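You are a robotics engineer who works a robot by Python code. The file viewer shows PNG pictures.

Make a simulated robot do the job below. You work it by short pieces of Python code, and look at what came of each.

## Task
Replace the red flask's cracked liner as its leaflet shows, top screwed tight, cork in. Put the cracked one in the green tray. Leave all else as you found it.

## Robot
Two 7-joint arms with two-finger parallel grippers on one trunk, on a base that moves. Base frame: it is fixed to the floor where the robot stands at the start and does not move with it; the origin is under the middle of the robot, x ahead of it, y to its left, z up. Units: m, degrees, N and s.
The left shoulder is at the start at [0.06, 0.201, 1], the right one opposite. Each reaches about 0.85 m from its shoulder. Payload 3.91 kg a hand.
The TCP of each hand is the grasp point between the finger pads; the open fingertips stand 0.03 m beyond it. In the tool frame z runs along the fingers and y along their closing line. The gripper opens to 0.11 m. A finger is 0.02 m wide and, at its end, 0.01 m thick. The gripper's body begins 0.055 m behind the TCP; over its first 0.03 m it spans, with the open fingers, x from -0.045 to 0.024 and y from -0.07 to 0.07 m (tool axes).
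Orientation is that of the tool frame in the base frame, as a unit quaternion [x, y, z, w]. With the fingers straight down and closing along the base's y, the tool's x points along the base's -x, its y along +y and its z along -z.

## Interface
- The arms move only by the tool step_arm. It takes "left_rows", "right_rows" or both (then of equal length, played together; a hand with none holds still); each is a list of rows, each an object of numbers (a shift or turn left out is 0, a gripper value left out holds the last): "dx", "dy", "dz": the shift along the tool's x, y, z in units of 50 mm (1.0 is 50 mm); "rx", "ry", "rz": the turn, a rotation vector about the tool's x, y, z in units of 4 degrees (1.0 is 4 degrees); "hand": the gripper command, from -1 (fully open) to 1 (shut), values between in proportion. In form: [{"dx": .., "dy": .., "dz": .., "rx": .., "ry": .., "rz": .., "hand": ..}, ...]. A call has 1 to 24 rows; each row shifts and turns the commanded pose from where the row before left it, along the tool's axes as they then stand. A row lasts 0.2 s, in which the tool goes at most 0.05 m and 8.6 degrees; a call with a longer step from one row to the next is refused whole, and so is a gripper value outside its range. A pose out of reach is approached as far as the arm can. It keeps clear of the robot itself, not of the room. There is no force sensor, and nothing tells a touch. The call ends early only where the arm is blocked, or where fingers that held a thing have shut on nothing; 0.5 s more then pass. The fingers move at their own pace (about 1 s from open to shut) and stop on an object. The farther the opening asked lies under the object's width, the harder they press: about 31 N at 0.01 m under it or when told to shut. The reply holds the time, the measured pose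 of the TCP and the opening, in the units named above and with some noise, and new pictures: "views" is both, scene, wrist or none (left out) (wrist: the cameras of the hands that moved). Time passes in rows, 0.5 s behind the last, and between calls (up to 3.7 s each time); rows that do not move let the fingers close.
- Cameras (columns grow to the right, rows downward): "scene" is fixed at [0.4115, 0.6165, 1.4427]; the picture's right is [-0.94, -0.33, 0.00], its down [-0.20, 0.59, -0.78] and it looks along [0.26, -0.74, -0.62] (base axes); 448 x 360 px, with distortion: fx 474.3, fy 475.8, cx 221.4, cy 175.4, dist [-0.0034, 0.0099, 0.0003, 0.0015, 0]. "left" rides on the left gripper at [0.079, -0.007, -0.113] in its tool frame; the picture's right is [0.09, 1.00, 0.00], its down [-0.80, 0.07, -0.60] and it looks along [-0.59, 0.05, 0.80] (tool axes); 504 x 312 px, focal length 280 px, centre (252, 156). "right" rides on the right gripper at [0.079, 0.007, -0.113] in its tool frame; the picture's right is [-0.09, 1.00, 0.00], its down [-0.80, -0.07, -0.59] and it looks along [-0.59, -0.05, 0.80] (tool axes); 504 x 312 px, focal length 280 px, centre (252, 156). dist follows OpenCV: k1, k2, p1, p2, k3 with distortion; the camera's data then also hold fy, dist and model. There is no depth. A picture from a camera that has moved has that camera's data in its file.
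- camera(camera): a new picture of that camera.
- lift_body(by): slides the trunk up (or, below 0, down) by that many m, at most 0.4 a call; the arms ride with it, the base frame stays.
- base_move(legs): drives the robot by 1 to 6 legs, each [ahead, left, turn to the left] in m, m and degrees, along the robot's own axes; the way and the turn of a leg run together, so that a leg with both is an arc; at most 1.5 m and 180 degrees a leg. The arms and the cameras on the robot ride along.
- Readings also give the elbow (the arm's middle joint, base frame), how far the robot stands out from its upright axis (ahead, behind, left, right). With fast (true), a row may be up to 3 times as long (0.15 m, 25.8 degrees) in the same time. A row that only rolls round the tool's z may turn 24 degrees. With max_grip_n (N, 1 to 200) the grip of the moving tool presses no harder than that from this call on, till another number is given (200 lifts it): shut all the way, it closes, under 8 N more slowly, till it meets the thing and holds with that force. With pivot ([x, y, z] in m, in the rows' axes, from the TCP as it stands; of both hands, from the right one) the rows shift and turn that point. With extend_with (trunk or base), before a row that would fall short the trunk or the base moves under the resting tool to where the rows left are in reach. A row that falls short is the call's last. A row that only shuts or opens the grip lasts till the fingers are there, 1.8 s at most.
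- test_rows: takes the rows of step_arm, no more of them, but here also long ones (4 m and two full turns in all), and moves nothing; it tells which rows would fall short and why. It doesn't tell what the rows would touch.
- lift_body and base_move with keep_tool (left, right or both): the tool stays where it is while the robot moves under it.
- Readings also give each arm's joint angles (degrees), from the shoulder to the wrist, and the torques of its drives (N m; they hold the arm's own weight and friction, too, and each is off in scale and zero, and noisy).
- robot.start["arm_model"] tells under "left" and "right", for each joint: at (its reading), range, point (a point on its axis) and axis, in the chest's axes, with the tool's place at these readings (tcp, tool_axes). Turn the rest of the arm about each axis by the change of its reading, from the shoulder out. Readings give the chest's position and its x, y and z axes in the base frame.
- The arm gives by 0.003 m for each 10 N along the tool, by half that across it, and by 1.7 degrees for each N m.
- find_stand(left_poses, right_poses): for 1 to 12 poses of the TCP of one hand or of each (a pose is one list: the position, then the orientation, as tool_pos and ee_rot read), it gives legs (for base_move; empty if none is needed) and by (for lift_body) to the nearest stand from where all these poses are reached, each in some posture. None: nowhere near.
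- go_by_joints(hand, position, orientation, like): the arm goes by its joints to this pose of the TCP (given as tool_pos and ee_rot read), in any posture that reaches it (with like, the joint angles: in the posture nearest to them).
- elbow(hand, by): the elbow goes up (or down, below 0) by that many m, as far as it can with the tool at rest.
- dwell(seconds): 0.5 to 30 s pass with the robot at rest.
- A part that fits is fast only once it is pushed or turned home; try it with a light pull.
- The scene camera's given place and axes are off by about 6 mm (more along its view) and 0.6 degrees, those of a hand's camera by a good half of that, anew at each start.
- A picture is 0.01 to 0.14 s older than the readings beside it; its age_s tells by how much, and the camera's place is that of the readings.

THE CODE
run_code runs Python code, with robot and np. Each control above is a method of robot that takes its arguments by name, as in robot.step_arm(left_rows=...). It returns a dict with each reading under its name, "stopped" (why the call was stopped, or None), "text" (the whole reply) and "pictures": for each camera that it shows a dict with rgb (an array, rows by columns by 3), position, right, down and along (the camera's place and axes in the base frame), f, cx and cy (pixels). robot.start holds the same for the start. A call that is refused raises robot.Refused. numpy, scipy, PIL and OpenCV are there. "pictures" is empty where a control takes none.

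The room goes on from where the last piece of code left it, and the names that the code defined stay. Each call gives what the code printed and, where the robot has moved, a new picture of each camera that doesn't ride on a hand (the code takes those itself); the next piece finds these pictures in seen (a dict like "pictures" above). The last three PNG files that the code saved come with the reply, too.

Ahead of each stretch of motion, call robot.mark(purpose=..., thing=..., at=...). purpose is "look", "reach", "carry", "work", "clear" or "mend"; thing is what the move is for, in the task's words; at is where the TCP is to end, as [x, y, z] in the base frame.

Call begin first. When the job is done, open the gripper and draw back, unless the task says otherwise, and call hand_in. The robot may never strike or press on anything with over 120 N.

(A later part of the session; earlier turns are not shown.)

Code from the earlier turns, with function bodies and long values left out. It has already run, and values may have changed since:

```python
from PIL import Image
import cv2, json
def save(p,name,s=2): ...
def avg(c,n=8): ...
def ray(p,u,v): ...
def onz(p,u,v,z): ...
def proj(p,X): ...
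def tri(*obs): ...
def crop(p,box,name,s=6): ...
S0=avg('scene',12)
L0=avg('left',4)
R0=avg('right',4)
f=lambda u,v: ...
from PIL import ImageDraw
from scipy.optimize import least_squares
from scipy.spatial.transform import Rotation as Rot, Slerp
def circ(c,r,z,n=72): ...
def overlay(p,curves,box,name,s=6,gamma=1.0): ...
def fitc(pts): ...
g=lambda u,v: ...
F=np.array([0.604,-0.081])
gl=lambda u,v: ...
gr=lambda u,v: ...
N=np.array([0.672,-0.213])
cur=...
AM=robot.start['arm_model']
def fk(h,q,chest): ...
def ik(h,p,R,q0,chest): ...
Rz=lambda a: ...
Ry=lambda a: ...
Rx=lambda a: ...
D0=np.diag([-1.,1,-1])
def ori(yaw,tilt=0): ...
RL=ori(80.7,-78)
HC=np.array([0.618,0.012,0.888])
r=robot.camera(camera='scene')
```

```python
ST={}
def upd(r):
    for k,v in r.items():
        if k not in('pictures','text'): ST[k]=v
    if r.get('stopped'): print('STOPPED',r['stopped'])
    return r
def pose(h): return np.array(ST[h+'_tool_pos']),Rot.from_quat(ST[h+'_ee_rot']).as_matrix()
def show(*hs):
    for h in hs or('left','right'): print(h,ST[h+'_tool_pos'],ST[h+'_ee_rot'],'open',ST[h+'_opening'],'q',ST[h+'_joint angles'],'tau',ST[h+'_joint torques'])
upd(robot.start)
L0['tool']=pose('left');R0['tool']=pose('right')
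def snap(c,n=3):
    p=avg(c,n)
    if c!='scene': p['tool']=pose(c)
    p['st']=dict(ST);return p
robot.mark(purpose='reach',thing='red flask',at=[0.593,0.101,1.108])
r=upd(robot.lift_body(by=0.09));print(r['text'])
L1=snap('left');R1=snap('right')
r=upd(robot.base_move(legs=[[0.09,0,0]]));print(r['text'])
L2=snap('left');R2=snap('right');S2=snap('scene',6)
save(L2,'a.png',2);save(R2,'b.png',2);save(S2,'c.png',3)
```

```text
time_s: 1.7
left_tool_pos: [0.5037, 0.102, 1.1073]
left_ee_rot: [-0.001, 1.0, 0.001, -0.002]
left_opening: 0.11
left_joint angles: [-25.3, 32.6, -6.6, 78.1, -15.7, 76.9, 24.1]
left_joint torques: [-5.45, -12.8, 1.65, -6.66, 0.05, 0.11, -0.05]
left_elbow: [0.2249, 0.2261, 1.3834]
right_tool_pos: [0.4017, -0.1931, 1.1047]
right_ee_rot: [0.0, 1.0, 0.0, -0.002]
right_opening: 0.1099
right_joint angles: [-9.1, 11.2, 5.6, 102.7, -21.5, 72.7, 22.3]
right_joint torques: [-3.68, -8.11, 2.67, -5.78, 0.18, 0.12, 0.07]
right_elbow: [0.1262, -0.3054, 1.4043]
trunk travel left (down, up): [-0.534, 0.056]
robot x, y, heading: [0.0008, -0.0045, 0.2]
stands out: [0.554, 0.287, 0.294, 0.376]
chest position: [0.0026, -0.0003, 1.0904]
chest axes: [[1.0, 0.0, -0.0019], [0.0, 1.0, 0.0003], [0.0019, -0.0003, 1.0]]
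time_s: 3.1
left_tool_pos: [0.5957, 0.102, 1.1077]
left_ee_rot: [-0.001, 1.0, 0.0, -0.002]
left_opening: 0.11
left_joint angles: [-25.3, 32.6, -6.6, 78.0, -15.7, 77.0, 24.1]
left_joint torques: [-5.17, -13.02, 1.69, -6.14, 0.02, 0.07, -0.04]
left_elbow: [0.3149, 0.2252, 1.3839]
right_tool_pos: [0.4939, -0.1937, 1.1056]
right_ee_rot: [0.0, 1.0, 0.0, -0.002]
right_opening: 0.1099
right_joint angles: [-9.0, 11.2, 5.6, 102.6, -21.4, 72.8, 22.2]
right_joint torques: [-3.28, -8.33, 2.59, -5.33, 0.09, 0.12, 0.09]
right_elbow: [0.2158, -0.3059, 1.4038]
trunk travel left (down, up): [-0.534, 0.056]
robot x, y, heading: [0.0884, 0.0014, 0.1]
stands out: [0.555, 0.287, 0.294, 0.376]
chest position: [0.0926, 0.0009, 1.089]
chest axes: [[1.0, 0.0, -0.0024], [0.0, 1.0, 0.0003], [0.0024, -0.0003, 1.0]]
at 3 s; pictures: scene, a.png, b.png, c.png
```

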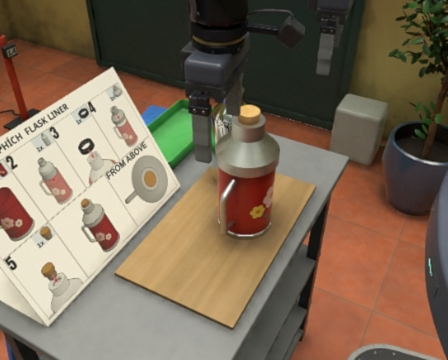

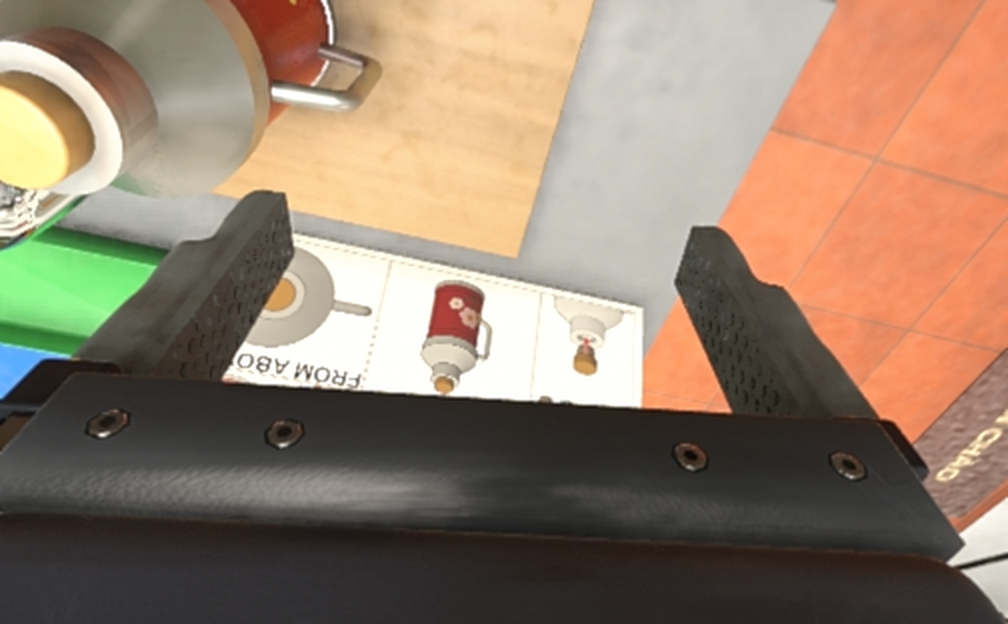

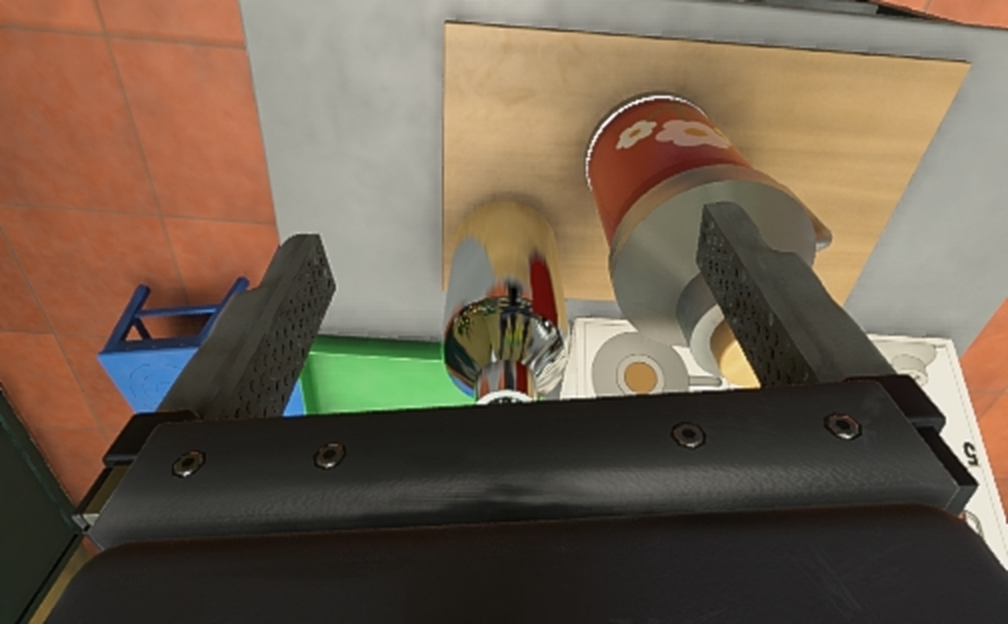

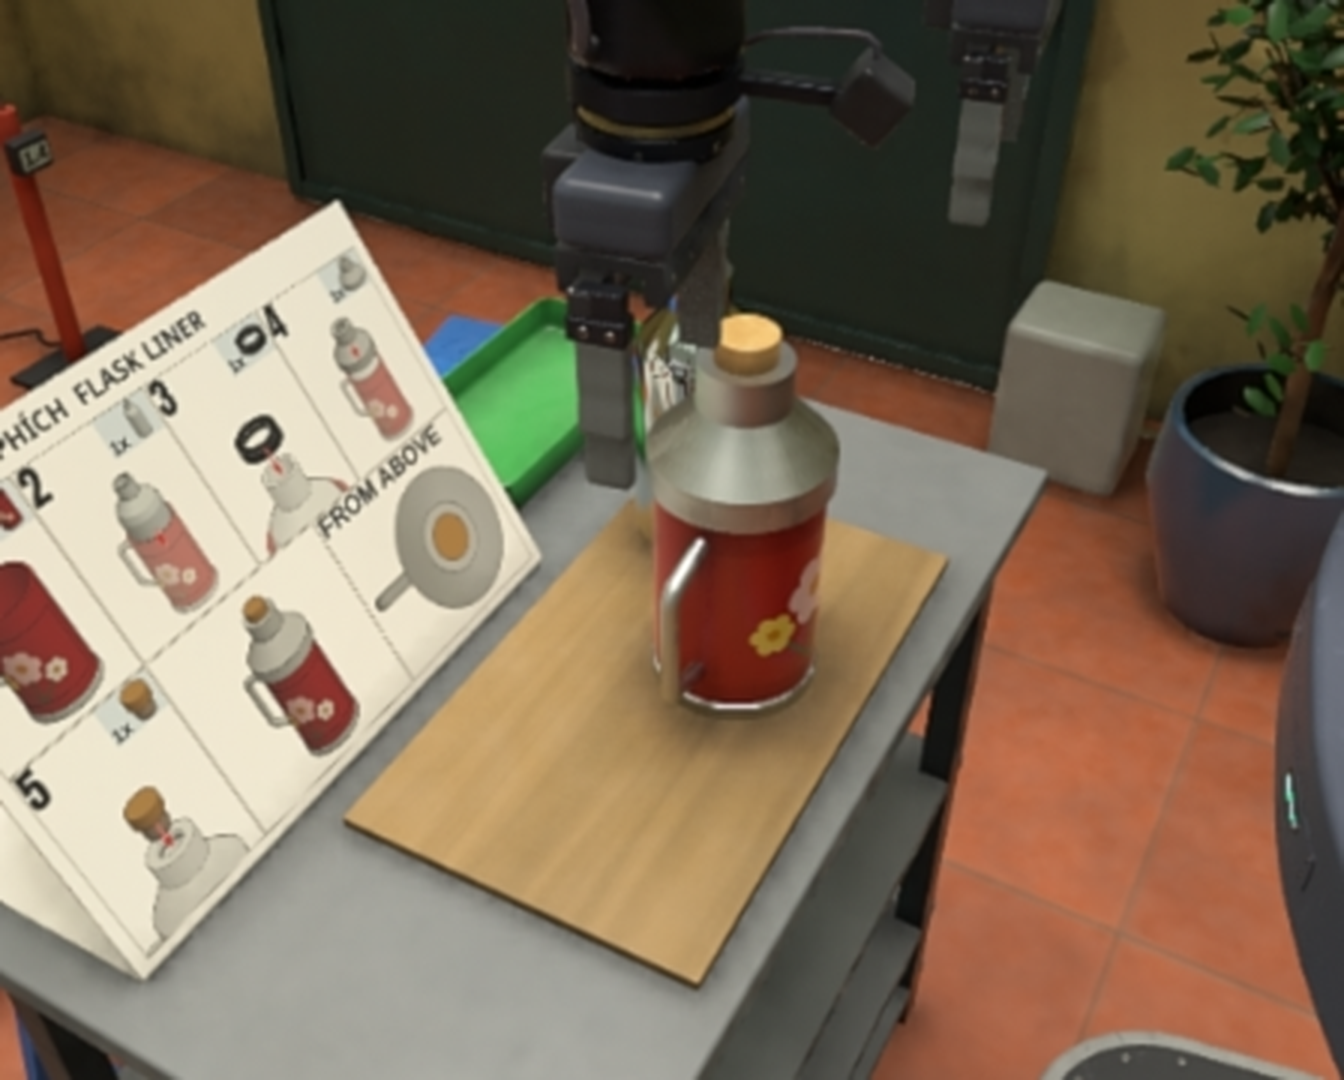

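```python
for i in range(4):
    p=robot.camera(camera='right')['pictures']['right'];print(p['position'],p['along'])
CMD={'left':pose('left'),'right':pose('right')}
hv=lambda w:float(np.clip(1-2*w/0.11,-1,1))
def torows(start,poses,hands=None):
    p,R=start;rows=[]
    for i,(p2,R2) in enumerate(poses):
        d=R.T@(p2-p)/0.05;w=np.degrees(Rot.from_matrix(R.T@R2).as_rotvec())/4
        row=dict(zip(['dx','dy','dz','rx','ry','rz'],[float(round(x,5)) for x in np.r_[d,w]]))
        if hands is not None and hands[i] is not None: row['hand']=hands[i]
        rows.append(row);p,R=p2,R2
    return rows
def ease(n,a=0.25):
    t=np.linspace(0,1,400);v=np.clip(np.minimum(t,1-t)/a,0.12,1);s=np.cumsum(v);s=(s-s[0])/(s[-1]-s[0]);return np.interp(np.arange(1,n+1)/n,t,s)
def rounded(pts,rad):
    pts=[np.array(p,float) for p in pts];out=[pts[0]]
    for a,b,c in zip(pts,pts[1:],pts[2:]):
        l1,l2=np.linalg.norm(b-a),np.linalg.norm(c-b);r=min(rad,l1/2,l2/2)
        A=b+(a-b)*r/l1;C=b+(c-b)*r/l2
        for t in np.linspace(0,1,12): out.append((1-t)**2*A+2*t*(1-t)*b+t*t*C)
    out.append(pts[-1]);return np.array(out)
def path(start,pts,Rend=None,n=None,rad=0.04,v=0.035,rs=(0,1),a=0.25):
    p0,Ra=start;Rend=Ra if Rend is None else Rend
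    C=rounded([p0]+list(pts),rad);L=np.r_[0,np.cumsum(np.linalg.norm(np.diff(C,axis=0),axis=1))]
    if callable(Rend): Rf=Rend
    else:
        sl=Slerp([0,1],Rot.from_matrix([Ra,Rend]));Rf=lambda s:sl(s).as_matrix()
    def mk(n): return [(np.array([np.interp(s*L[-1],L,C[:,k]) for k in range(3)]),Rf(float(np.clip((s-rs[0])/(rs[1]-rs[0]),0,1)))) for s in ease(n,a)]
    if n: return mk(n)
    for n in range(2,80):
        ps=mk(n);ok=True
        for r in torows(start,ps):
            d=np.linalg.norm([r['dx'],r['dy'],r['dz']])*.05;w=np.linalg.norm([r['rx'],r['ry'],r['rz']])*4
            if d>v or w>8.5: ok=False;break
        if ok: return ps
def play(test=False,**kw):
    extra={k:kw.pop(k) for k in list(kw) if k in('max_grip_n','views')}
    args={}
    for h,(ps,hd) in kw.items():
        if hd is not None and not isinstance(hd,list): hd=[hd]*len(ps)
        args[h+'_rows']=torows(CMD[h],ps,hd)
    if test: return robot.test_rows(**{k:v[:24] for k,v in args.items()})
    n=len(next(iter(args.values())))
    for i in range(0,n,24):
        r=upd(robot.step_arm(**{k:v[i:i+24] for k,v in args.items()},**extra))
        if r.get('stopped'):
            print(r['text'])
            for h in kw: CMD[h]=pose(h)
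            raise RuntimeError('stopped')
        for h,(ps,hd) in kw.items(): CMD[h]=ps[min(i+24,n)-1]
    for h in kw:
        p,R=pose(h);print(h,'n',n,'at',p,'err mm',((p-CMD[h][0])*1000).round(1),'deg',np.degrees(Rot.from_matrix(R@CMD[h][1].T).as_rotvec()).round(1),'open',ST[h+'_opening'],'chest z',ST['chest position'][2])
    return r
U=np.array([0.987,-0.162,0]);V=np.array([0.162,0.987,0]);Z=np.array([0,0,1.])
pl=path(CMD['left'],[[0.625,0.13,1.0],HC-RL[:,2]*0.075],RL,rad=.08,a=.15)
pr=path(CMD['right'],[[0.604,-0.081,1.075]],ori(0),n=len(pl))
print(len(pl),pl[-1][0]);print(play(test=True,left=(pl,hv(.05)),right=(pr,hv(.075)))['text'])
```

```text
[ 0.4153 -0.1859  1.2191] [ 0.5899 -0.0512 -0.8059]
[ 0.4153 -0.1859  1.2191] [ 0.5899 -0.0512 -0.8059]
[ 0.4153 -0.1859  1.2191] [ 0.5899 -0.0512 -0.8059]
[ 0.4153 -0.1859  1.2191] [ 0.5899 -0.0512 -0.8059]
15 [0.62985543 0.08439679 0.90359338]
every row is in reach
at 3 s; pictures: scene
```

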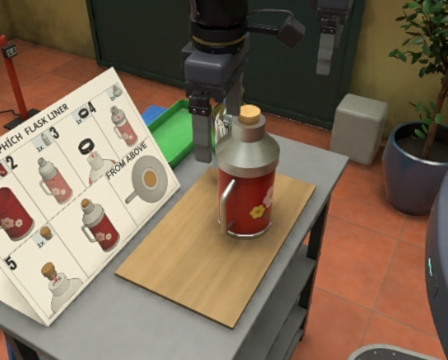

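```python
robot.mark(purpose='reach',thing="red flask's handle (left) and cork (right)",at=[0.63,0.084,0.904])
r=play(left=(pl,hv(.05)),right=(pr,hv(.075)));show()
L3=snap('left');R3=snap('right');S3=snap('scene',6)
save(L3,'a.png',3);save(R3,'b.png',3);save(S3,'c.png',2)
```

```text
left n 15 at [0.6275 0.0842 0.9046] err mm [-2.4 -0.2  1. ] deg [ 0.1 -0.3 -0.3] open 0.0498 chest z 1.0891
right n 15 at [ 0.6009 -0.0809  1.0779] err mm [-3.1  0.1  2.9] deg [ 0.1 -0.1  0. ] open 0.0753 chest z 1.0891
left [0.6275, 0.0842, 0.9046] [-0.501, 0.595, -0.407, -0.479] open 0.0498 q [15.9, 68.2, 4.1, 69.6, 48.0, 79.4, 43.2] tau [-6.88, -18.23, 3.37, -3.5, 0.81, 0.74, -0.08]
right [0.6009, -0.0809, 1.0779] [0.0, 1.0, 0.001, 0.001] open 0.0753 q [-17.5, 36.2, 6.9, 79.1, -23.3, 74.3, 31.6] tau [-5.22, -13.35, 2.92, -5.33, 0.1, 0.08, 0.1]
at 7 s; pictures: scene, a.png, b.png, c.png
```

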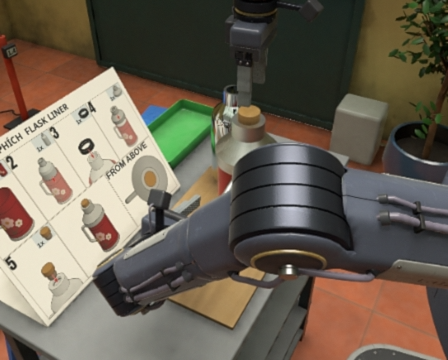

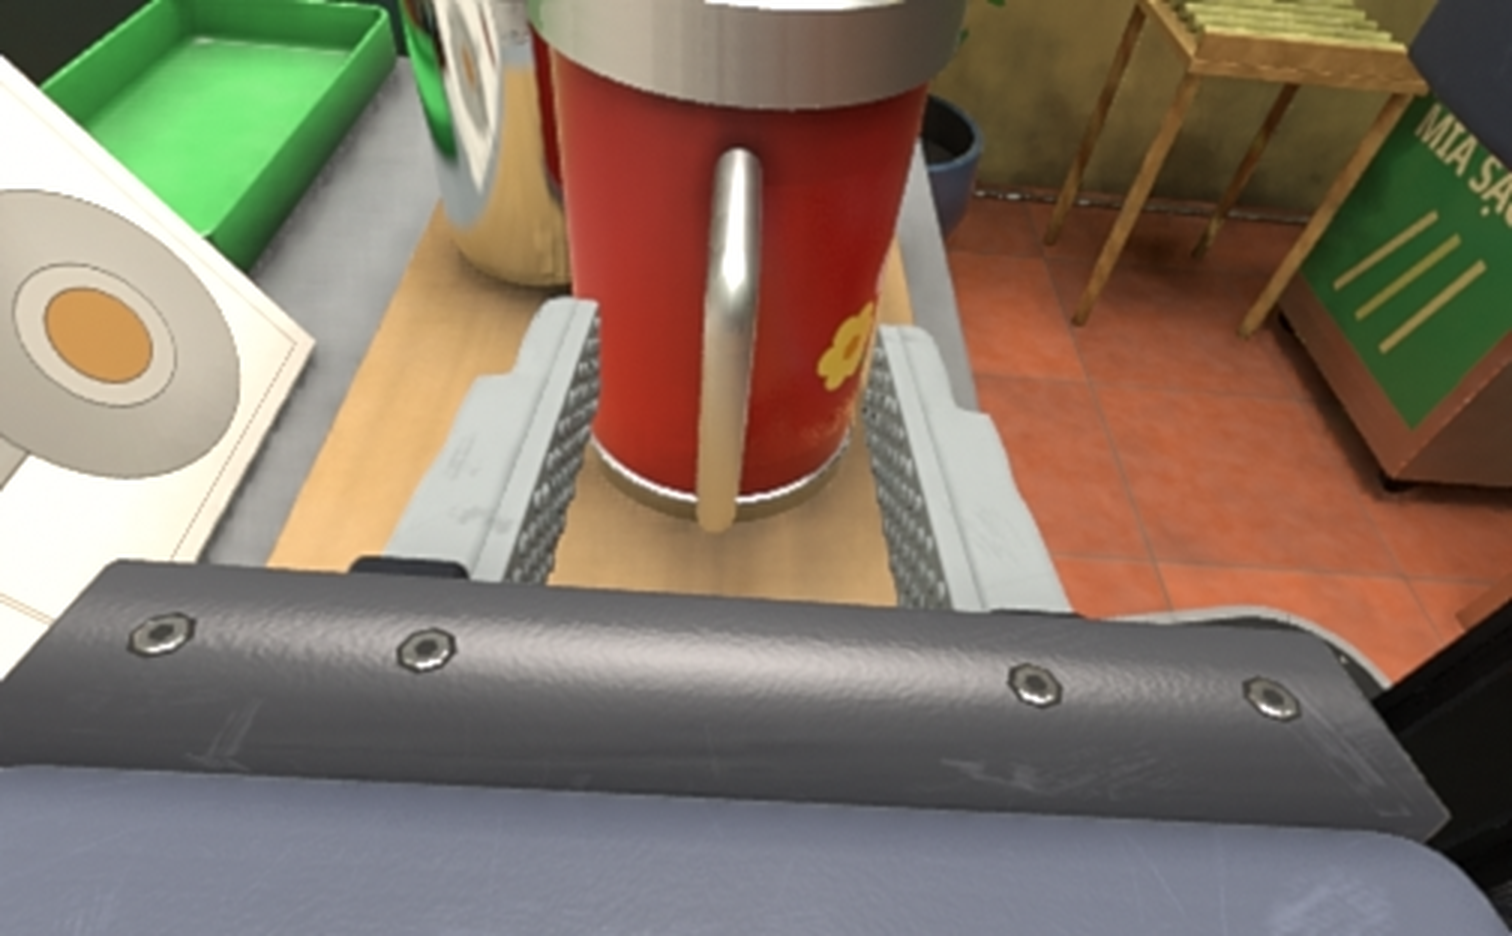

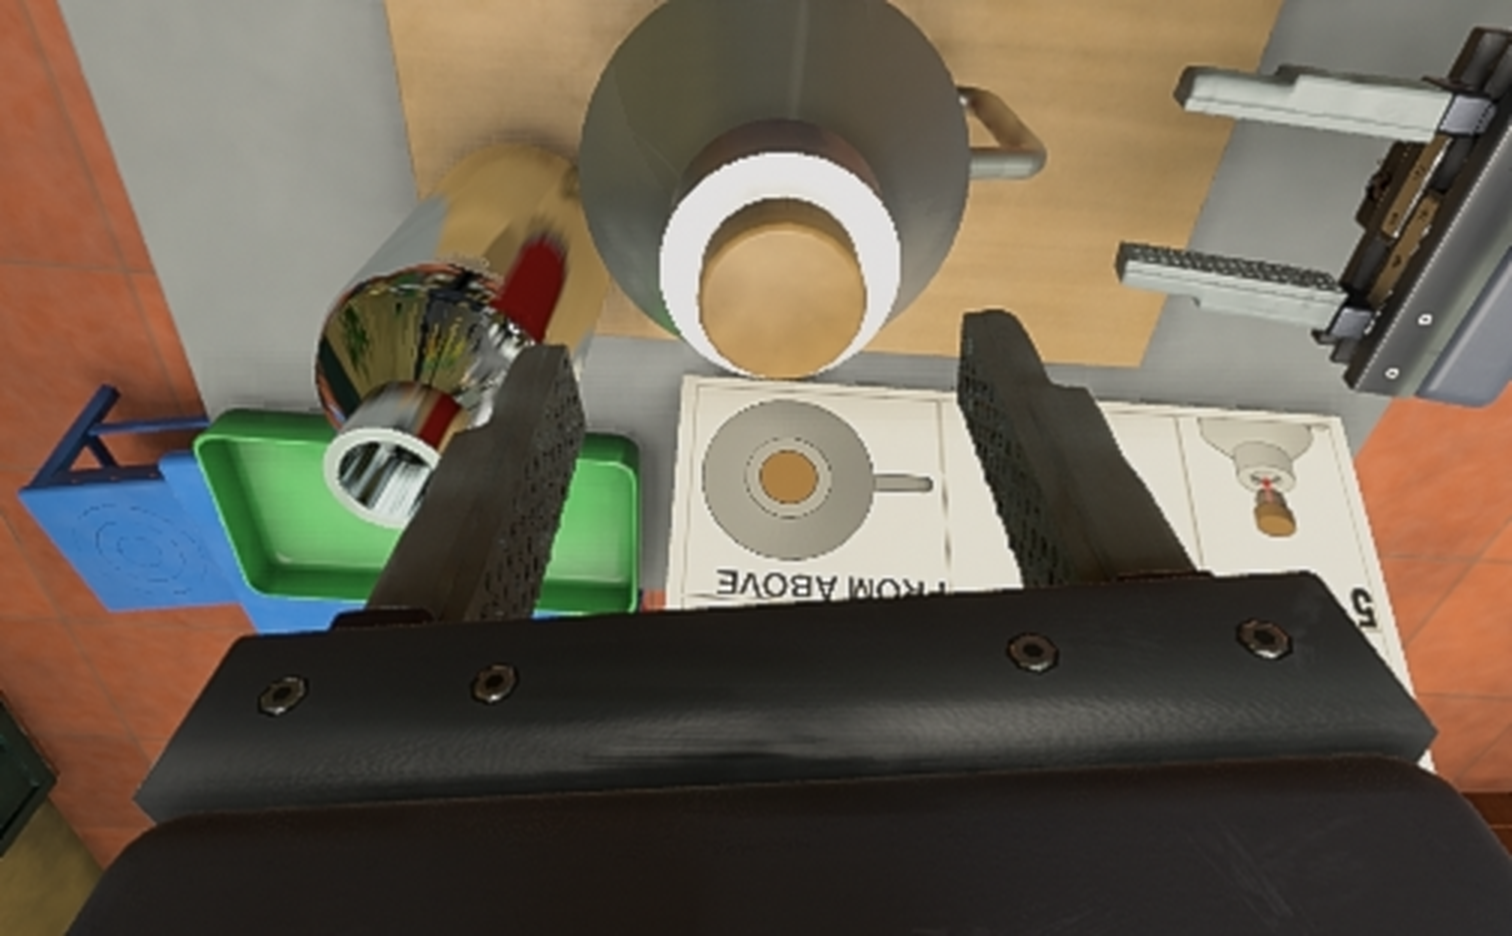

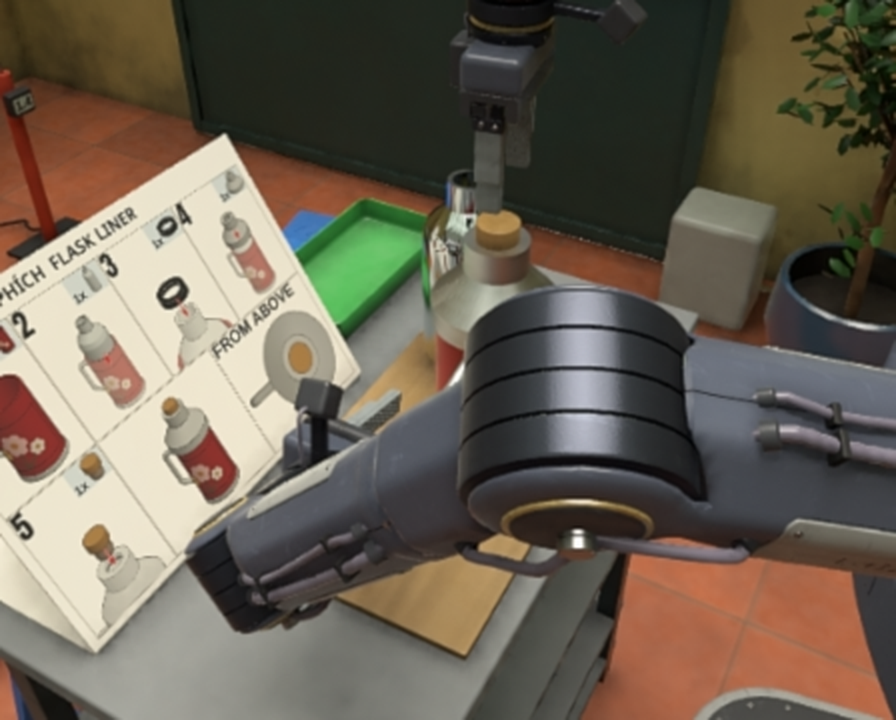

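```python
from scipy.ndimage import map_coordinates, gaussian_filter
h2=lambda u,v:((u+.5)/2-.5,(v+.5)/2-.5)
PICS=dict(S0=S0,S2=S2,S3=S3,L0=L0,L1=L1,L2=L2,L3=L3,R0=R0,R1=R1,R2=R2,R3=R3)
def axes(p):
    M=np.stack([p['right'],p['down'],p['along']],1);u,_,vt=np.linalg.svd(M);return u@vt
MNT={}
for c in 'LR':
    ps=[p for k,p in PICS.items() if k[0]==c]
    t=np.array([p['tool'][1].T@(p['position']-p['tool'][0]) for p in ps]);print(c,t.round(4))
    MNT[c]=(t.mean(0),Rot.from_matrix([p['tool'][1].T@axes(p) for p in ps]).mean().as_matrix())
CAL={c:np.zeros(6) for c in 'SLR'}
def corr(p,x,e=None):
    A=axes(p);pos=np.array(p['position'])+A@x[:3];A=A@Rot.from_rotvec(x[3:]).as_matrix()
    if e is not None: pos=pos+e[:3];A=Rot.from_rotvec(e[3:]).as_matrix()@A
    q=dict(p);q.update(position=pos,right=A[:,0],down=A[:,1],along=A[:,2]);return q
def toolcam(c,p=None):
    t,A=MNT[c];q=dict(position=t,right=A[:,0],down=A[:,1],along=A[:,2],f=279.6,cx=252.,cy=156.)
    if p is not None:q['rgb']=p['rgb']
    return q
def snapedge(p,pts,nrm,w=3):
    im=gaussian_filter(p['rgb'].astype(float),(0.6,0.6,0));out=[];ts=np.arange(-w,w+.01,.1)
    for a,n in zip(pts,nrm):
        q=a+ts[:,None]*n
        if q.min()<1 or q[:,0].max()>im.shape[1]-2 or q[:,1].max()>im.shape[0]-2: continue
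        pr_=np.stack([map_coordinates(im[...,k],[q[:,1],q[:,0]],order=1) for k in range(3)],1)
        gd=np.linalg.norm(np.gradient(gaussian_filter(pr_,(4,0)),axis=0),axis=1);i=gd.argmax()
        if 3<i<len(ts)-4 and gd[i]>0.6: out.append(q[i])
    return np.array(out)
def edges_from(p,seed,z,w=2,n=30,full=False):
    W=np.array([onz(p,*s,z) for s in seed]);c,_=fitc(W)
    an=np.unwrap(np.arctan2(W[:,1]-c[1],W[:,0]-c[0]));t=np.linspace(0,2*np.pi,n,endpoint=False) if full else np.linspace(an.min(),an.max(),n)
    P_=lambda t:proj(p,np.stack([c[0]+c[2]*np.cos(t),c[1]+c[2]*np.sin(t),0*t+z],1))
    a=P_(t);tg=P_(t+.001)-a;tg/=np.linalg.norm(tg,axis=1)[:,None];return snapedge(p,a,tg[:,::-1]*[1,-1],w)
PT={'A':[('S0',f(699,982)),('L0',f(897,199)),('R0',f(1497,326)),('R2',h2(970,64))],
'B':[('S0',f(947,559)),('R0',f(680,274)),('R2',h2(445,22))],
'C':[('S0',f(346,820)),('L0',f(766,584)),('L2',h2(519,258)),('R3',f(1141,366))],
'D':[('S0',f(1046,472)),('R0',f(347,178))],
'G':[('S0',f(541,560)),('R2',h2(573,319)),('R3',f(683,376)),('L3',f(315,344))],
'H':[('S0',f(146,980)),('L2',h2(643,307)),('R2',h2(952,340)),('R3',f(1340,417))],
'E':[('S0',f(450,537)),('R2',h2(641,376)),('R3',f(789,476)),('L3',f(99,335))],
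'yel':[('S0',g(768,850)),('L0',gl(752,350)),('L3',f(851,349))],
'pink':[('R0',gr(950,476)),('L0',gl(502,293)),('R2',h2(695,133))],
'stem':[('R0',gr(873,322)),('L0',gl(640,182))]}
ff=lambda L:[f(*q) for q in L];hh=lambda L:[h2(*q) for q in L]
ED=[('R3','cork',edges_from(R3,ff([(700,300),(783,222),(866,295),(790,378)]),1.013,full=True)),
('R3','neck',edges_from(R3,ff([(730,368),(661,265),(700,182),(780,152),(870,190),(901,260),(850,355)]),.995)),
('R3','sk1',edges_from(R3,ff([(655,320),(600,245),(580,160),(600,75),(660,8),(900,8),(950,80),(969,160),(950,240),(905,305)]),.932)),
('S2','cork',edges_from(S2,ff([(714,332),(748,314),(782,333),(748,352)]),1.013,full=True)),
('S2','sk0',edges_from(S2,ff([(660,503),(690,524),(740,534),(790,525),(825,502)]),.91)),
('S2','sk1',edges_from(S2,ff([(660,476),(690,496),(740,504),(790,496),(825,474),(839,445),(825,417)]),.932)),
('L3','sk0',edges_from(L3,ff([(560,53),(640,92),(720,107),(790,110),(870,101),(925,82)]),.91)),
('L0','sk0',edges_from(L0,[gl(*q) for q in[(140,430),(250,436),(400,480),(515,548)]],.91)),
('L0','sk1',edges_from(L0,[gl(*q) for q in[(30,503),(150,507),(300,555),(440,632)]],.932)),
('L2','neck',edges_from(L2,hh([(10,41),(60,52),(100,88),(123,140),(115,178),(85,194)]),.995)),
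('L2','sk0',edges_from(L2,hh([(235,6),(258,48),(271,85),(267,125)]),.91)),
('R2','sk0',edges_from(R2,hh([(612,240),(635,202),(675,174),(720,164),(760,171),(800,200)]),.91)),
('R3','lin',edges_from(R3,ff([(400,527),(350,513),(323,470),(340,435),(380,426),(415,437),(440,458)]),.976)),
('S0','lin',edges_from(S0,[g(*q) for q in[(560,117),(590,91),(623,87),(660,93),(686,119)]],.976,n=15)),
]
# symmetric features on the hand: (left-of-picture, right-of-picture)
SY={'s1':{'L':(f(161,635),f(1270,698)),'R':(f(283,694),f(1264,639))},'s2':{'L':(f(427,650),f(1035,685)),'R':(f(494,683),f(1032,652))},
    'c1':{'L':(f(112,560),f(1316,628)),'R':(f(240,636),f(1311,572))}}
TIP=[('L',.11,f(428,290),f(1038,340)),('R',.11,f(477,351),f(1058,307)),('L',.0498,f(598,301),f(880,325)),('R',.0753,f(566,345),f(964,313))]
CIRC={'cork':['F',.0195,1.013],'neck':['F',.028,.995],'sk1':['F',.058,.932],'sk0':['F',.058,.91],'lin':['N',.02,.976]}
CEN={'F':F.copy(),'N':N.copy()}
def rays(p,uv):
    uv=np.array(uv,float)
    if 'dist' in p:
        K=np.array([[p['f'],0,p['cx']],[0,p['fy'],p['cy']],[0,0,1]]);xy=cv2.undistortPoints(uv[:,None],K,np.array(p['dist']))[:,0]
    else: xy=(uv-[p['cx'],p['cy']])/p['f']
    return p['along']+xy[:,:1]*p['right']+xy[:,1:]*p['down']
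def cres(p,uv,c,r,z):
    def dist(uv):
        d=rays(p,uv);W=p['position']+d*((z-p['position'][2])/d[:,2])[:,None];return np.linalg.norm(W[:,:2]-c,axis=1)-r
    d0=dist(uv);gx=dist(uv+[.1,0])-d0;gy=dist(uv+[0,.1])-d0;return d0/np.hypot(gx,gy)*.1
def bundle():
    X={}
    for c in 'SLR':X['cal'+c]=CAL[c]
    used=sorted({k for v in PT.values() for k,_ in v}|{e[0] for e in ED})
    for k in used:
        if k[0]!='S':X['e'+k]=np.zeros(6)
    for k,v in PT.items():X['p'+k]=tri(*[(PICS[a],*b) for a,b in v])[0]
    for k,v in CEN.items():X['c'+k]=np.array(v)
    for k,v in CIRC.items():X['r'+k]=np.array(v[1:])
    for k in SY:X['y'+k]=np.array([.022,.04,-.062])
    X['tip']=np.array([.01,0,.03])
    ks=list(X);ix=np.cumsum([0]+[len(X[k]) for k in ks]);un=lambda x:{k:x[ix[i]:ix[i+1]] for i,k in enumerate(ks)}
    def res(x,rep=False):
        Y=un(x);o=[];cam={k:corr(PICS[k],Y['cal'+k[0]],Y.get('e'+k)) for k in used}
        o.append(Y['calS']/[.005,.005,.009,.008,.008,.008])
        for c in 'LR':o.append(Y['cal'+c]/[.003,.003,.004,.005,.005,.005])
        for k in used:
            if k[0]!='S':o.append(Y['e'+k]/([.0008]*3+[.002]*3))
        for k,v in PT.items():
            for a,b in v:
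                o.append((proj(cam[a],Y['p'+k])[0]-b)/.6)
                if rep and np.abs(o[-1]).max()>2:print(k,a,o[-1])
        for a,k,uv in ED:
            o.append(cres(cam[a],uv,Y['c'+CIRC[k][0]],*Y['r'+k])/.8)
            if rep and np.std(o[-1])>.6:print(a,k,len(uv),np.std(o[-1]).round(2))
        tc={c:corr(toolcam(c),Y['cal'+c]) for c in 'LR'}
        for k,v in SY.items():
            for c,(a,b) in v.items():o.append((proj(tc[c],[Y['y'+k]*[1,-1,1],Y['y'+k]])-[a,b]).ravel()/.7)
        for c,w,a,b in TIP:
            t=Y['tip']+[0,w/2,0];o.append((proj(tc[c],[t*[1,-1,1],t])-[a,b]).ravel()/.8)
        o.append((Y['tip']-[.01,0,.03])/.001)
        return np.concatenate(o)
    r=least_squares(res,np.concatenate([X[k] for k in ks]),loss='soft_l1',f_scale=2,x_scale=.001);Y=un(r.x);res(r.x,True)
    sd=un(np.sqrt(np.diag(np.linalg.pinv(r.jac.T@r.jac))))
    for k in ks:print(k,Y[k].round(4),'' if k[0]=='e' else sd[k].round(4))
    for c in 'SLR':CAL[c]=Y['cal'+c]
    return Y
Y=bundle()
```

```text
L [[ 0.0772 -0.0078 -0.1138]
 [ 0.0777 -0.0072 -0.1145]
 [ 0.0773 -0.008  -0.1146]
 [ 0.0801 -0.009  -0.1134]]
R [[ 0.078   0.0074 -0.113 ]
 [ 0.0774  0.0084 -0.1131]
 [ 0.0791  0.0078 -0.1132]
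 [ 0.0785  0.0079 -0.1123]]
R3 cork 30 0.66
S2 cork 30 0.61
L2 sk0 30 0.69
R2 sk0 30 0.75
S0 lin 15 0.73
calS [-0.0035 -0.0009 -0.0016 -0.0018  0.0009  0.0006] [0.0027 0.0027 0.0035 0.0031 0.003  0.0023]
calL [ 0.0049 -0.0006  0.0034  0.0042  0.0025  0.0022] [0.0003 0.0008 0.0013 0.0026 0.002  0.0014]
calR [-0.0035 -0.0028 -0.0063 -0.0082  0.0039 -0.0018] [0.0004 0.0008 0.0013 0.0024 0.0021 0.0015]
eL0 [-0.0004 -0.0002 -0.      0.0002  0.0001 -0.0005] 
eL2 [-0.0007 -0.0003  0.0004 -0.0006  0.0017 -0.0011] 
eL3 [ 0.0001  0.     -0.0006  0.001   0.0006  0.0005] 
eR0 [ 0.0001 -0.      0.0002  0.0007 -0.0007 -0.0003] 
eR2 [ 0.0004  0.0003 -0.0001  0.0005 -0.0006  0.0002] 
eR3 [ 0.0003  0.0002  0.0001 -0.0002 -0.0006  0.0003] 
pA [0.548  0.1733 0.7473] [0.0012 0.0011 0.0018]
pB [ 0.4837 -0.2392  0.7477] [0.0013 0.0011 0.0024]
pC [0.7919 0.1372 0.7502] [0.0018 0.0011 0.0022]
pD [ 0.4268 -0.3877  0.74  ] [0.0016 0.0027 0.0039]
pG [ 0.7788 -0.1428  0.7433] [0.0015 0.0014 0.002 ]
pH [0.8433 0.2732 0.7466] [0.002  0.0015 0.0022]
pE [ 0.8192 -0.0804  0.8015] [0.0016 0.0012 0.0017]
pyel [ 0.5668 -0.0362  0.8219] [0.001  0.0011 0.0015]
ppink [ 0.5502 -0.0686  0.8437] [0.001  0.0007 0.0015]
pstem [ 0.5493 -0.0692  0.7836] [0.0012 0.0009 0.0019]
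cF [ 0.604  -0.0767] [0.0008 0.0006]
cN [ 0.6746 -0.2093] [0.0014 0.0014]
rcork [0.0196 1.0147] [0.0001 0.0011]
rneck [0.03  0.997] [0.0001 0.0011]
rsk1 [0.0599 0.9352] [0.0003 0.001 ]
rsk0 [0.0608 0.9142] [0.0004 0.0011]
rlin [0.0212 0.9752] [0.0003 0.0018]
ys1 [ 0.0219  0.0466 -0.0641] [0.0028 0.0022 0.0024]
ys2 [ 0.0233  0.025  -0.0653] [0.003  0.0013 0.0026]
yc1 [ 0.0233  0.0539 -0.0572] [0.0027 0.0024 0.0027]
tip [0.009  0.0009 0.0291] [0.0008 0.0004 0.001 ]
at 7 s; pictures: none, as the robot has not moved
```

```python
def C_(k): return corr(PICS[k],CAL[k[0]],Y.get('e'+k))
F=Y['cF'].copy();N=Y['cN'].copy()
cl3,cr3,cl2,cl0,cs0=[C_(k) for k in('L3','R3','L2','L0','S0')]
hc=tri((cl3,*f(733,288)),(cr3,*f(1030,160)),(cl2,*h2(350,99)),(cl0,*gl(990,782)));print(hc)
hb=tri((cl3,*f(716,514)),(cr3,*f(982,100)),(cl2,*h2(371,66)),(cl0,*gl(1068,548)));print(hb)
for q in (hc[0],hb[0]): d=q[:2]-F;print(np.linalg.norm(d),np.degrees(np.arctan2(d[1],d[0])))
print('root',onz(cl3,*f(738,168),hc[0][2]),onz(cr3,*f(975,163),hc[0][2]))
print('tray corners',tri((cl3,*f(385,10)),(cr3,*f(203,420))),tri((cs0,*g(318,176)),(cr3,*f(250,596))))
for z in(.772,): 
    for q in[(230,409),(195,445),(240,585),(270,599),(620,612),(637,595),(638,455),(615,435)]:
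        w=onz(cr3,*f(*q),z);print(w.round(3),round(w@U,3),round(w@V,3))
print('F uv',F@U[:2],F@V[:2],'N',N@U[:2],N@V[:2],[(k,(Y['p'+k]@U).round(3),(Y['p'+k]@V).round(3)) for k in 'ABCDGH'])
print('table edge',[(onz(cr3,*f(*q),.742)@U,onz(cr3,*f(*q),.742)@V) for q in[(60,3),(205,410)]])
# leaflet top right corner lies in the plane v=const
o,d=ray(cs0,*f(336,201));w=o+d*((Y['pG']-o)@V)/(d@V);print('leaf top',w,w@U)
```

```text
(array([0.61769276, 0.01769984, 0.88606462]), [0.0018, 0.0019, 0.0013, 0.0021])
(array([0.61727425, 0.01590995, 0.80231394]), [0.0008, 0.0009, 0.0009, 0.0006])
0.09542420504102049 81.7519145396568
0.09359292182544002 81.84827002499368
root [ 0.60927379 -0.03943084  0.88606462] [ 0.6167244  -0.00399659  0.88606462]
tray corners (array([ 0.77200626, -0.42835152,  0.77578888]), [0.0059, 0.0059]) (array([ 0.90328562, -0.45776303,  0.78056308]), [0.002, 0.002])
[ 0.761 -0.409  0.772] 0.818 -0.281
[ 0.785 -0.443  0.772] 0.846 -0.31
[ 0.903 -0.47   0.772] 0.967 -0.317
[ 0.918 -0.455  0.772] 0.98 -0.3
[ 0.954 -0.21   0.772] 0.975 -0.053
[ 0.937 -0.195  0.772] 0.957 -0.04
[ 0.816 -0.173  0.772] 0.833 -0.039
[ 0.8   -0.185  0.772] 0.819 -0.053
F uv 0.6085826466880399 0.0221087977200848 N 0.699770560879931 -0.09732137105203592 [('A', np.float64(0.513), np.float64(0.26)), ('B', np.float64(0.516), np.float64(-0.158)), ('C', np.float64(0.759), np.float64(0.264)), ('D', np.float64(0.484), np.float64(-0.313)), ('G', np.float64(0.792), np.float64(-0.015)), ('H', np.float64(0.788), np.float64(0.406))]
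table edge [(np.float64(0.6103950072949922), np.float64(-0.3131200154395727)), (np.float64(0.8406099327137175), np.float64(-0.3172207090933739))]
leaf top [ 0.92765721 -0.16719402  1.00545101] 0.9426830994468769
at 7 s; pictures: none, as the robot has not moved
```

```python
def sync(*hs):
    for h in hs or('left','right'): CMD[h]=pose(h)
def hold(ps,k=1): return ps+[ps[-1]]*k
def P3(c,z): return np.array([c[0],c[1],z])
cnt=[3]
def look(cams='LRS'):
    cnt[0]+=1;out=[]
    for c in cams:
        k=c+str(cnt[0]);PICS[k]=snap({'L':'left','R':'right','S':'scene'}[c],3);out.append(k)
    print(out);return [C_(k) for k in out]
sync()
RL=ori(81.5,-78);HG=P3(F+0.094*np.array([np.cos(np.radians(81.8)),np.sin(np.radians(81.8))]),0.887)
pl=hold(path(CMD['left'],[HG],RL,n=6));pr=hold(path(CMD['right'],[P3(F,1.031)],ori(0),n=6))
robot.mark(purpose='reach',thing="red flask's handle (left) and cork (right)",at=list(HG))
r=play(left=(pl,[hv(.04)]*6+[1]),right=(pr,hv(.06)));show()
l,rr,s=look();save(l,'a.png',2);save(rr,'b.png',2);crop(s,(190,60,310,170),'c.png',6)
```

```text
left n 7 at [0.6176 0.0152 0.8885] err mm [ 0.2 -1.1  1.5] deg [-0.3  0.1  0.1] open 0.0117 chest z 1.0891
right n 7 at [ 0.6036 -0.0767  1.0286] err mm [-0.4  0.  -2.4] deg [ 0.1 -0.1  0. ] open 0.06 chest z 1.0891
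left [0.6176, 0.0152, 0.8885] [-0.507, 0.587, -0.412, -0.478] open 0.0117 q [11.8, 71.1, 7.0, 74.2, 51.9, 69.9, 40.8] tau [-6.58, -17.31, 3.7, -3.4, 0.82, 0.82, -0.02]
right [0.6036, -0.0767, 1.0286] [0.0, 1.0, 0.001, 0.001] open 0.06 q [-16.6, 39.8, 5.8, 82.5, -24.3, 67.2, 32.7] tau [-5.29, -13.87, 2.79, -5.25, 0.04, 0.04, 0.09]
['L4', 'R4', 'S4']
at 10 s; pictures: scene, a.png, b.png, c.png
```

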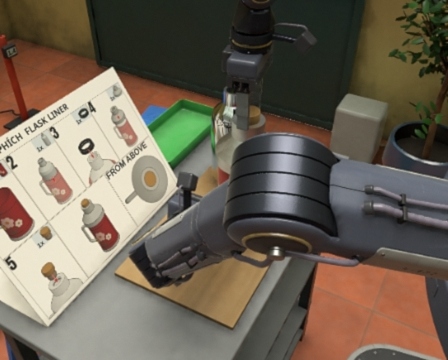

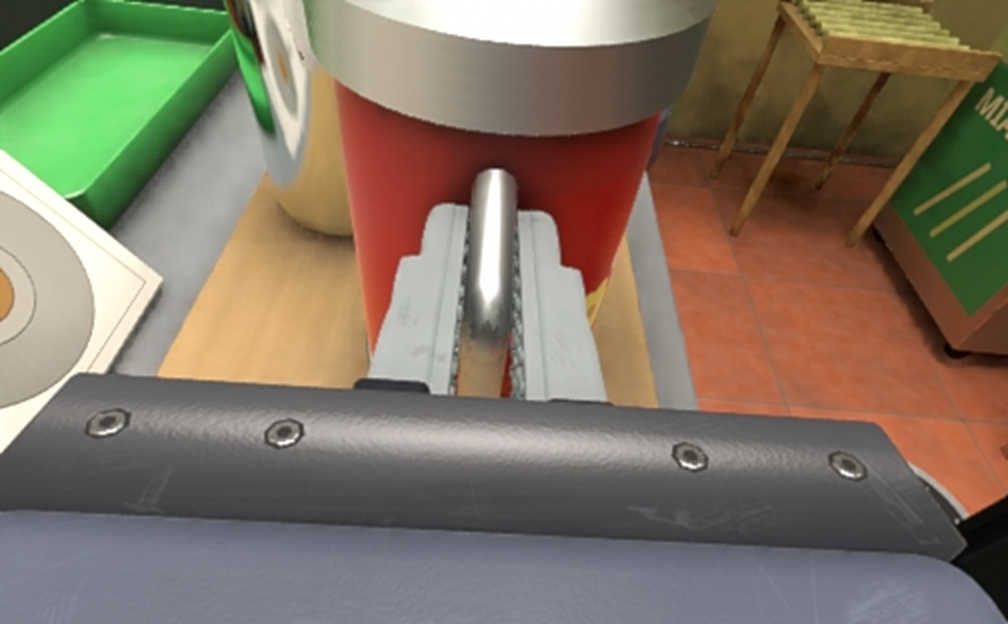

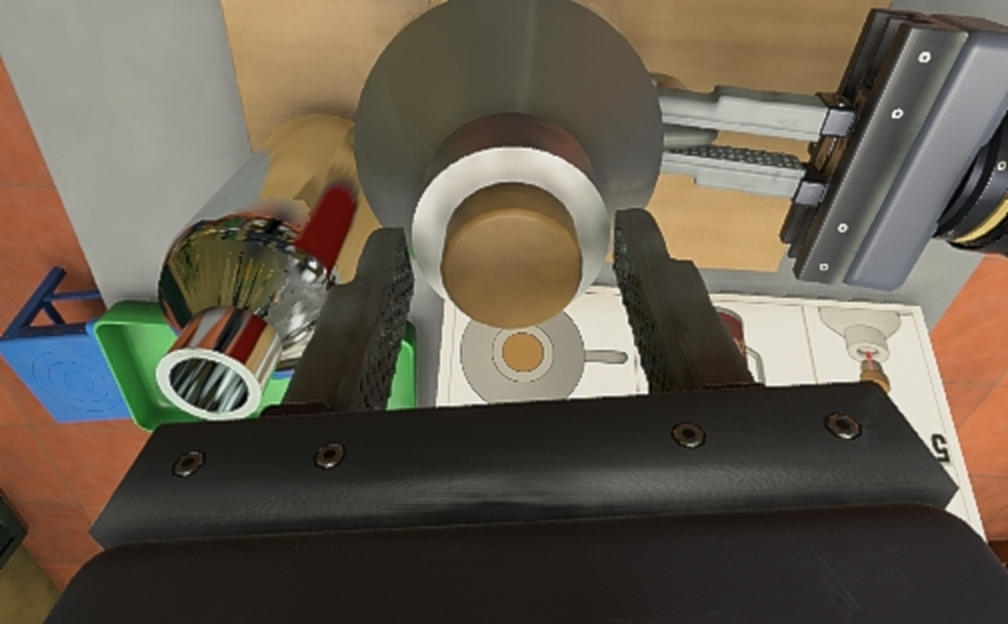

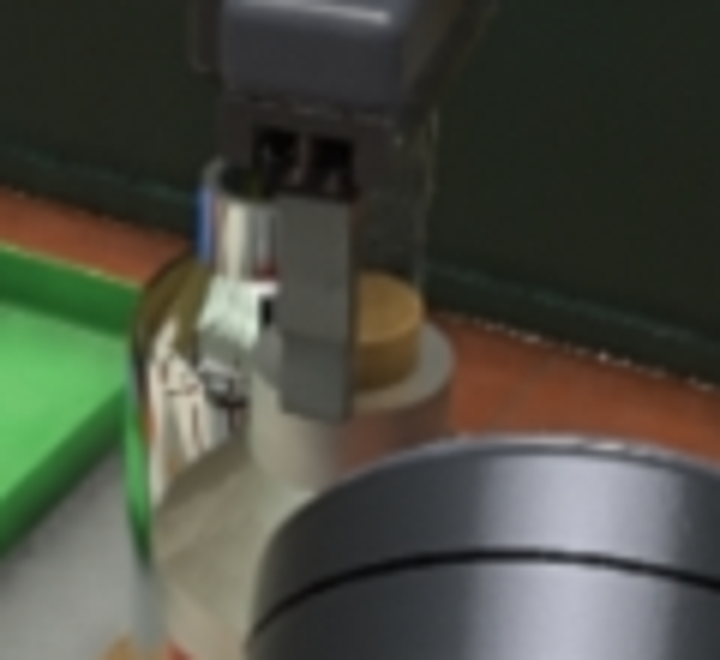

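```python
R4=PICS['R4'];L4=PICS['L4']
ED+=[('R4','neck@F2',edges_from(rr,hh([(440,292),(413,235),(440,175),(510,147),(575,170),(611,230),(590,287)]),.997)),
('R4','cork@F2',edges_from(rr,hh([(447,295),(475,320),(515,328),(555,315),(578,287)]),1.0147,n=20)),
('R4','sk1@F2',edges_from(rr,hh([(375,215),(356,140),(380,60),(440,8),(580,8),(635,55),(662,130),(650,200)]),.935)),
('R4','lin',edges_from(rr,hh([(158,378),(205,348),(261,390),(215,419)]),.975,full=True)),
('L4','sk0@F2',edges_from(l,hh([(345,87),(400,116),(470,132),(550,135),(620,127),(660,114)]),.914)),
('L4','sk1@F2',edges_from(l,hh([(365,10),(420,31),(480,42),(550,46),(620,40),(680,25)]),.935))]
CEN['F2']=F.copy()
import inspect
def bundle(quiet=()):
    X={}
    for c in 'SLR':X['cal'+c]=CAL[c]
    used=sorted({k for v in PT.values() for k,_ in v}|{e[0] for e in ED})
    for k in used:
        if k[0]!='S':X['e'+k]=np.zeros(6)
    for k,v in PT.items():X['p'+k]=tri(*[(PICS[a],*b) for a,b in v])[0]
    for k,v in CEN.items():X['c'+k]=np.array(v)
    for k,v in CIRC.items():X['r'+k]=np.array(v[1:])
    for k in SY:X['y'+k]=np.array([.022,.04,-.062])
    X['tip']=np.array([.01,0,.03])
    for k in X:
        if k in Y:X[k]=Y[k]
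    ks=list(X);ix=np.cumsum([0]+[len(X[k]) for k in ks]);un=lambda x:{k:x[ix[i]:ix[i+1]] for i,k in enumerate(ks)}
    def res(x,rep=False):
        Y=un(x);o=[];cam={k:corr(PICS[k],Y['cal'+k[0]],Y.get('e'+k)) for k in used}
        o.append(Y['calS']/[.005,.005,.009,.008,.008,.008])
        for c in 'LR':o.append(Y['cal'+c]/[.003,.003,.004,.005,.005,.005])
        for k in used:
            if k[0]!='S':o.append(Y['e'+k]/([.0008]*3+[.002]*3))
        for k,v in PT.items():
            for a,b in v:
                o.append((proj(cam[a],Y['p'+k])[0]-b)/.6)
                if rep and np.abs(o[-1]).max()>2:print(k,a,o[-1])
        for a,k,uv in ED:
            k,c=k.split('@') if '@' in k else (k,CIRC[k][0])
            o.append(cres(cam[a],uv,Y['c'+c],*Y['r'+k])/.8)
            if rep and np.std(o[-1])>.6:print(a,k,len(uv),np.std(o[-1]).round(2))
        tc={c:corr(toolcam(c),Y['cal'+c]) for c in 'LR'}
        for k,v in SY.items():
            for c,(a,b) in v.items():o.append((proj(tc[c],[Y['y'+k]*[1,-1,1],Y['y'+k]])-[a,b]).ravel()/.7)
        for c,w,a,b in TIP:
            t=Y['tip']+[0,w/2,0];o.append((proj(tc[c],[t*[1,-1,1],t])-[a,b]).ravel()/.8)
        o.append((Y['tip']-[.01,0,.03])/.001)
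        return np.concatenate(o)
    r=least_squares(res,np.concatenate([X[k] for k in ks]),loss='soft_l1',f_scale=2,x_scale=.001);Y2=un(r.x);res(r.x,True)
    sd=un(np.sqrt(np.diag(np.linalg.pinv(r.jac.T@r.jac))))
    for k in ks:
        if k[0] in 'cr' or k in quiet:print(k,Y2[k].round(4),sd[k].round(4))
    for c in 'SLR':CAL[c]=Y2['cal'+c]
    return Y2
Y=bundle(('eR4','eL4','tip'))
def toolof(k):
    p=PICS[k];t,A=MNT[k[0]];R=axes(p)@A.T;return p['position']-R@t
print(toolof('R4'),R4['tool'][0],toolof('R3'),R3['tool'][0])
```

```text
R3 cork 30 0.65
S2 cork 30 0.62
L2 sk0 30 0.7
R2 sk0 30 0.81
S0 lin 15 0.73
R4 neck 29 0.66
calS [-0.0032 -0.0011 -0.0007 -0.0019  0.0009  0.0006] [0.0026 0.0026 0.0034 0.003  0.0029 0.0023]
calL [ 0.0048 -0.0002  0.0034  0.0051  0.0023  0.0023] [0.0003 0.0007 0.0011 0.0025 0.0019 0.0014]
calR [-0.0035 -0.0025 -0.0064 -0.0075  0.0043 -0.0018] [0.0003 0.0007 0.0012 0.0022 0.0019 0.0015]
eL4 [ 0.0003 -0.0001 -0.0003  0.0004 -0.0001  0.0004] [0.0006 0.0007 0.0006 0.0019 0.0019 0.0019]
eR4 [0.     0.0006 0.0007 0.0014 0.0001 0.0008] [0.0006 0.0006 0.0005 0.0016 0.0017 0.0019]
cF [ 0.6038 -0.0768] [0.0007 0.0005]
cN [ 0.6745 -0.2095] [0.0013 0.0013]
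cF2 [ 0.604  -0.0766] [0.0007 0.0006]
rcork [0.0196 1.0146] [0.0001 0.0009]
rneck [0.03   0.9975] [0.0001 0.0009]
rsk1 [0.0598 0.9355] [0.0002 0.0008]
rsk0 [0.0604 0.9138] [0.0003 0.0008]
rlin [0.0211 0.9751] [0.0002 0.0016]
tip [0.0088 0.0009 0.029 ] [0.0007 0.0004 0.001 ]
[ 0.60329755 -0.07758368  1.0284336 ] [ 0.6036 -0.0767  1.0286] [ 0.60051539 -0.08075966  1.07722381] [ 0.6009 -0.0809  1.0779]
at 10 s; pictures: none, as the robot has not moved
```

```python
F=Y['cF2'].copy();N=Y['cN'].copy()
sync('right')
robot.mark(purpose='work',thing='cork',at=list(P3(F,1.085)))
r=play(right=([CMD['right']],1));show()
tau0=np.array(ST['right_joint torques'])
pr=path(CMD['right'],[CMD['right'][0]+[0,0,.057]],ori(-10),n=8,a=.5)
r=play(right=(pr,1));show()
l,rr,s=look();save(l,'a.png',2);save(rr,'b.png',2);crop(s,(190,40,310,170),'c.png',7)
```

```text
right n 1 at [ 0.604  -0.0766  1.0282] err mm [ 0.4  0.1 -0.4] deg [-0.   0.3  0.1] open 0.0377 chest z 1.0891
left [0.6176, 0.0152, 0.8886] [-0.508, 0.587, -0.411, -0.478] open 0.0117 q [11.8, 71.1, 7.0, 74.2, 51.9, 69.9, 40.8] tau [-6.31, -17.72, 3.53, -3.04, 0.81, 0.66, -0.02]
right [0.604, -0.0766, 1.0282] [-0.001, 1.0, 0.001, -0.002] open 0.0377 q [-16.6, 39.9, 5.8, 82.3, -24.3, 67.4, 32.6] tau [-5.22, -14.06, 2.66, -5.63, -0.03, 0.01, 0.07]
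right n 8 at [ 0.6039 -0.0777  1.0858] err mm [ 0.3 -1.   0.2] deg [-0.3  0.   0. ] open 0.0377 chest z 1.0891
left [0.6176, 0.0152, 0.8886] [-0.508, 0.587, -0.412, -0.478] open 0.0117 q [11.8, 71.1, 7.0, 74.2, 51.9, 69.9, 40.8] tau [-6.44, -18.01, 3.51, -3.03, 0.79, 0.64, -0.07]
right [0.6039, -0.0777, 1.0858] [0.087, 0.996, -0.003, 0.0] open 0.0377 q [-19.9, 36.7, 4.3, 76.8, -21.8, 76.1, 40.5] tau [-5.06, -12.93, 2.55, -5.85, 0.11, 0.11, 0.11]
['L5', 'R5', 'S5']
at 13 s; pictures: scene, a.png, b.png, c.png
```

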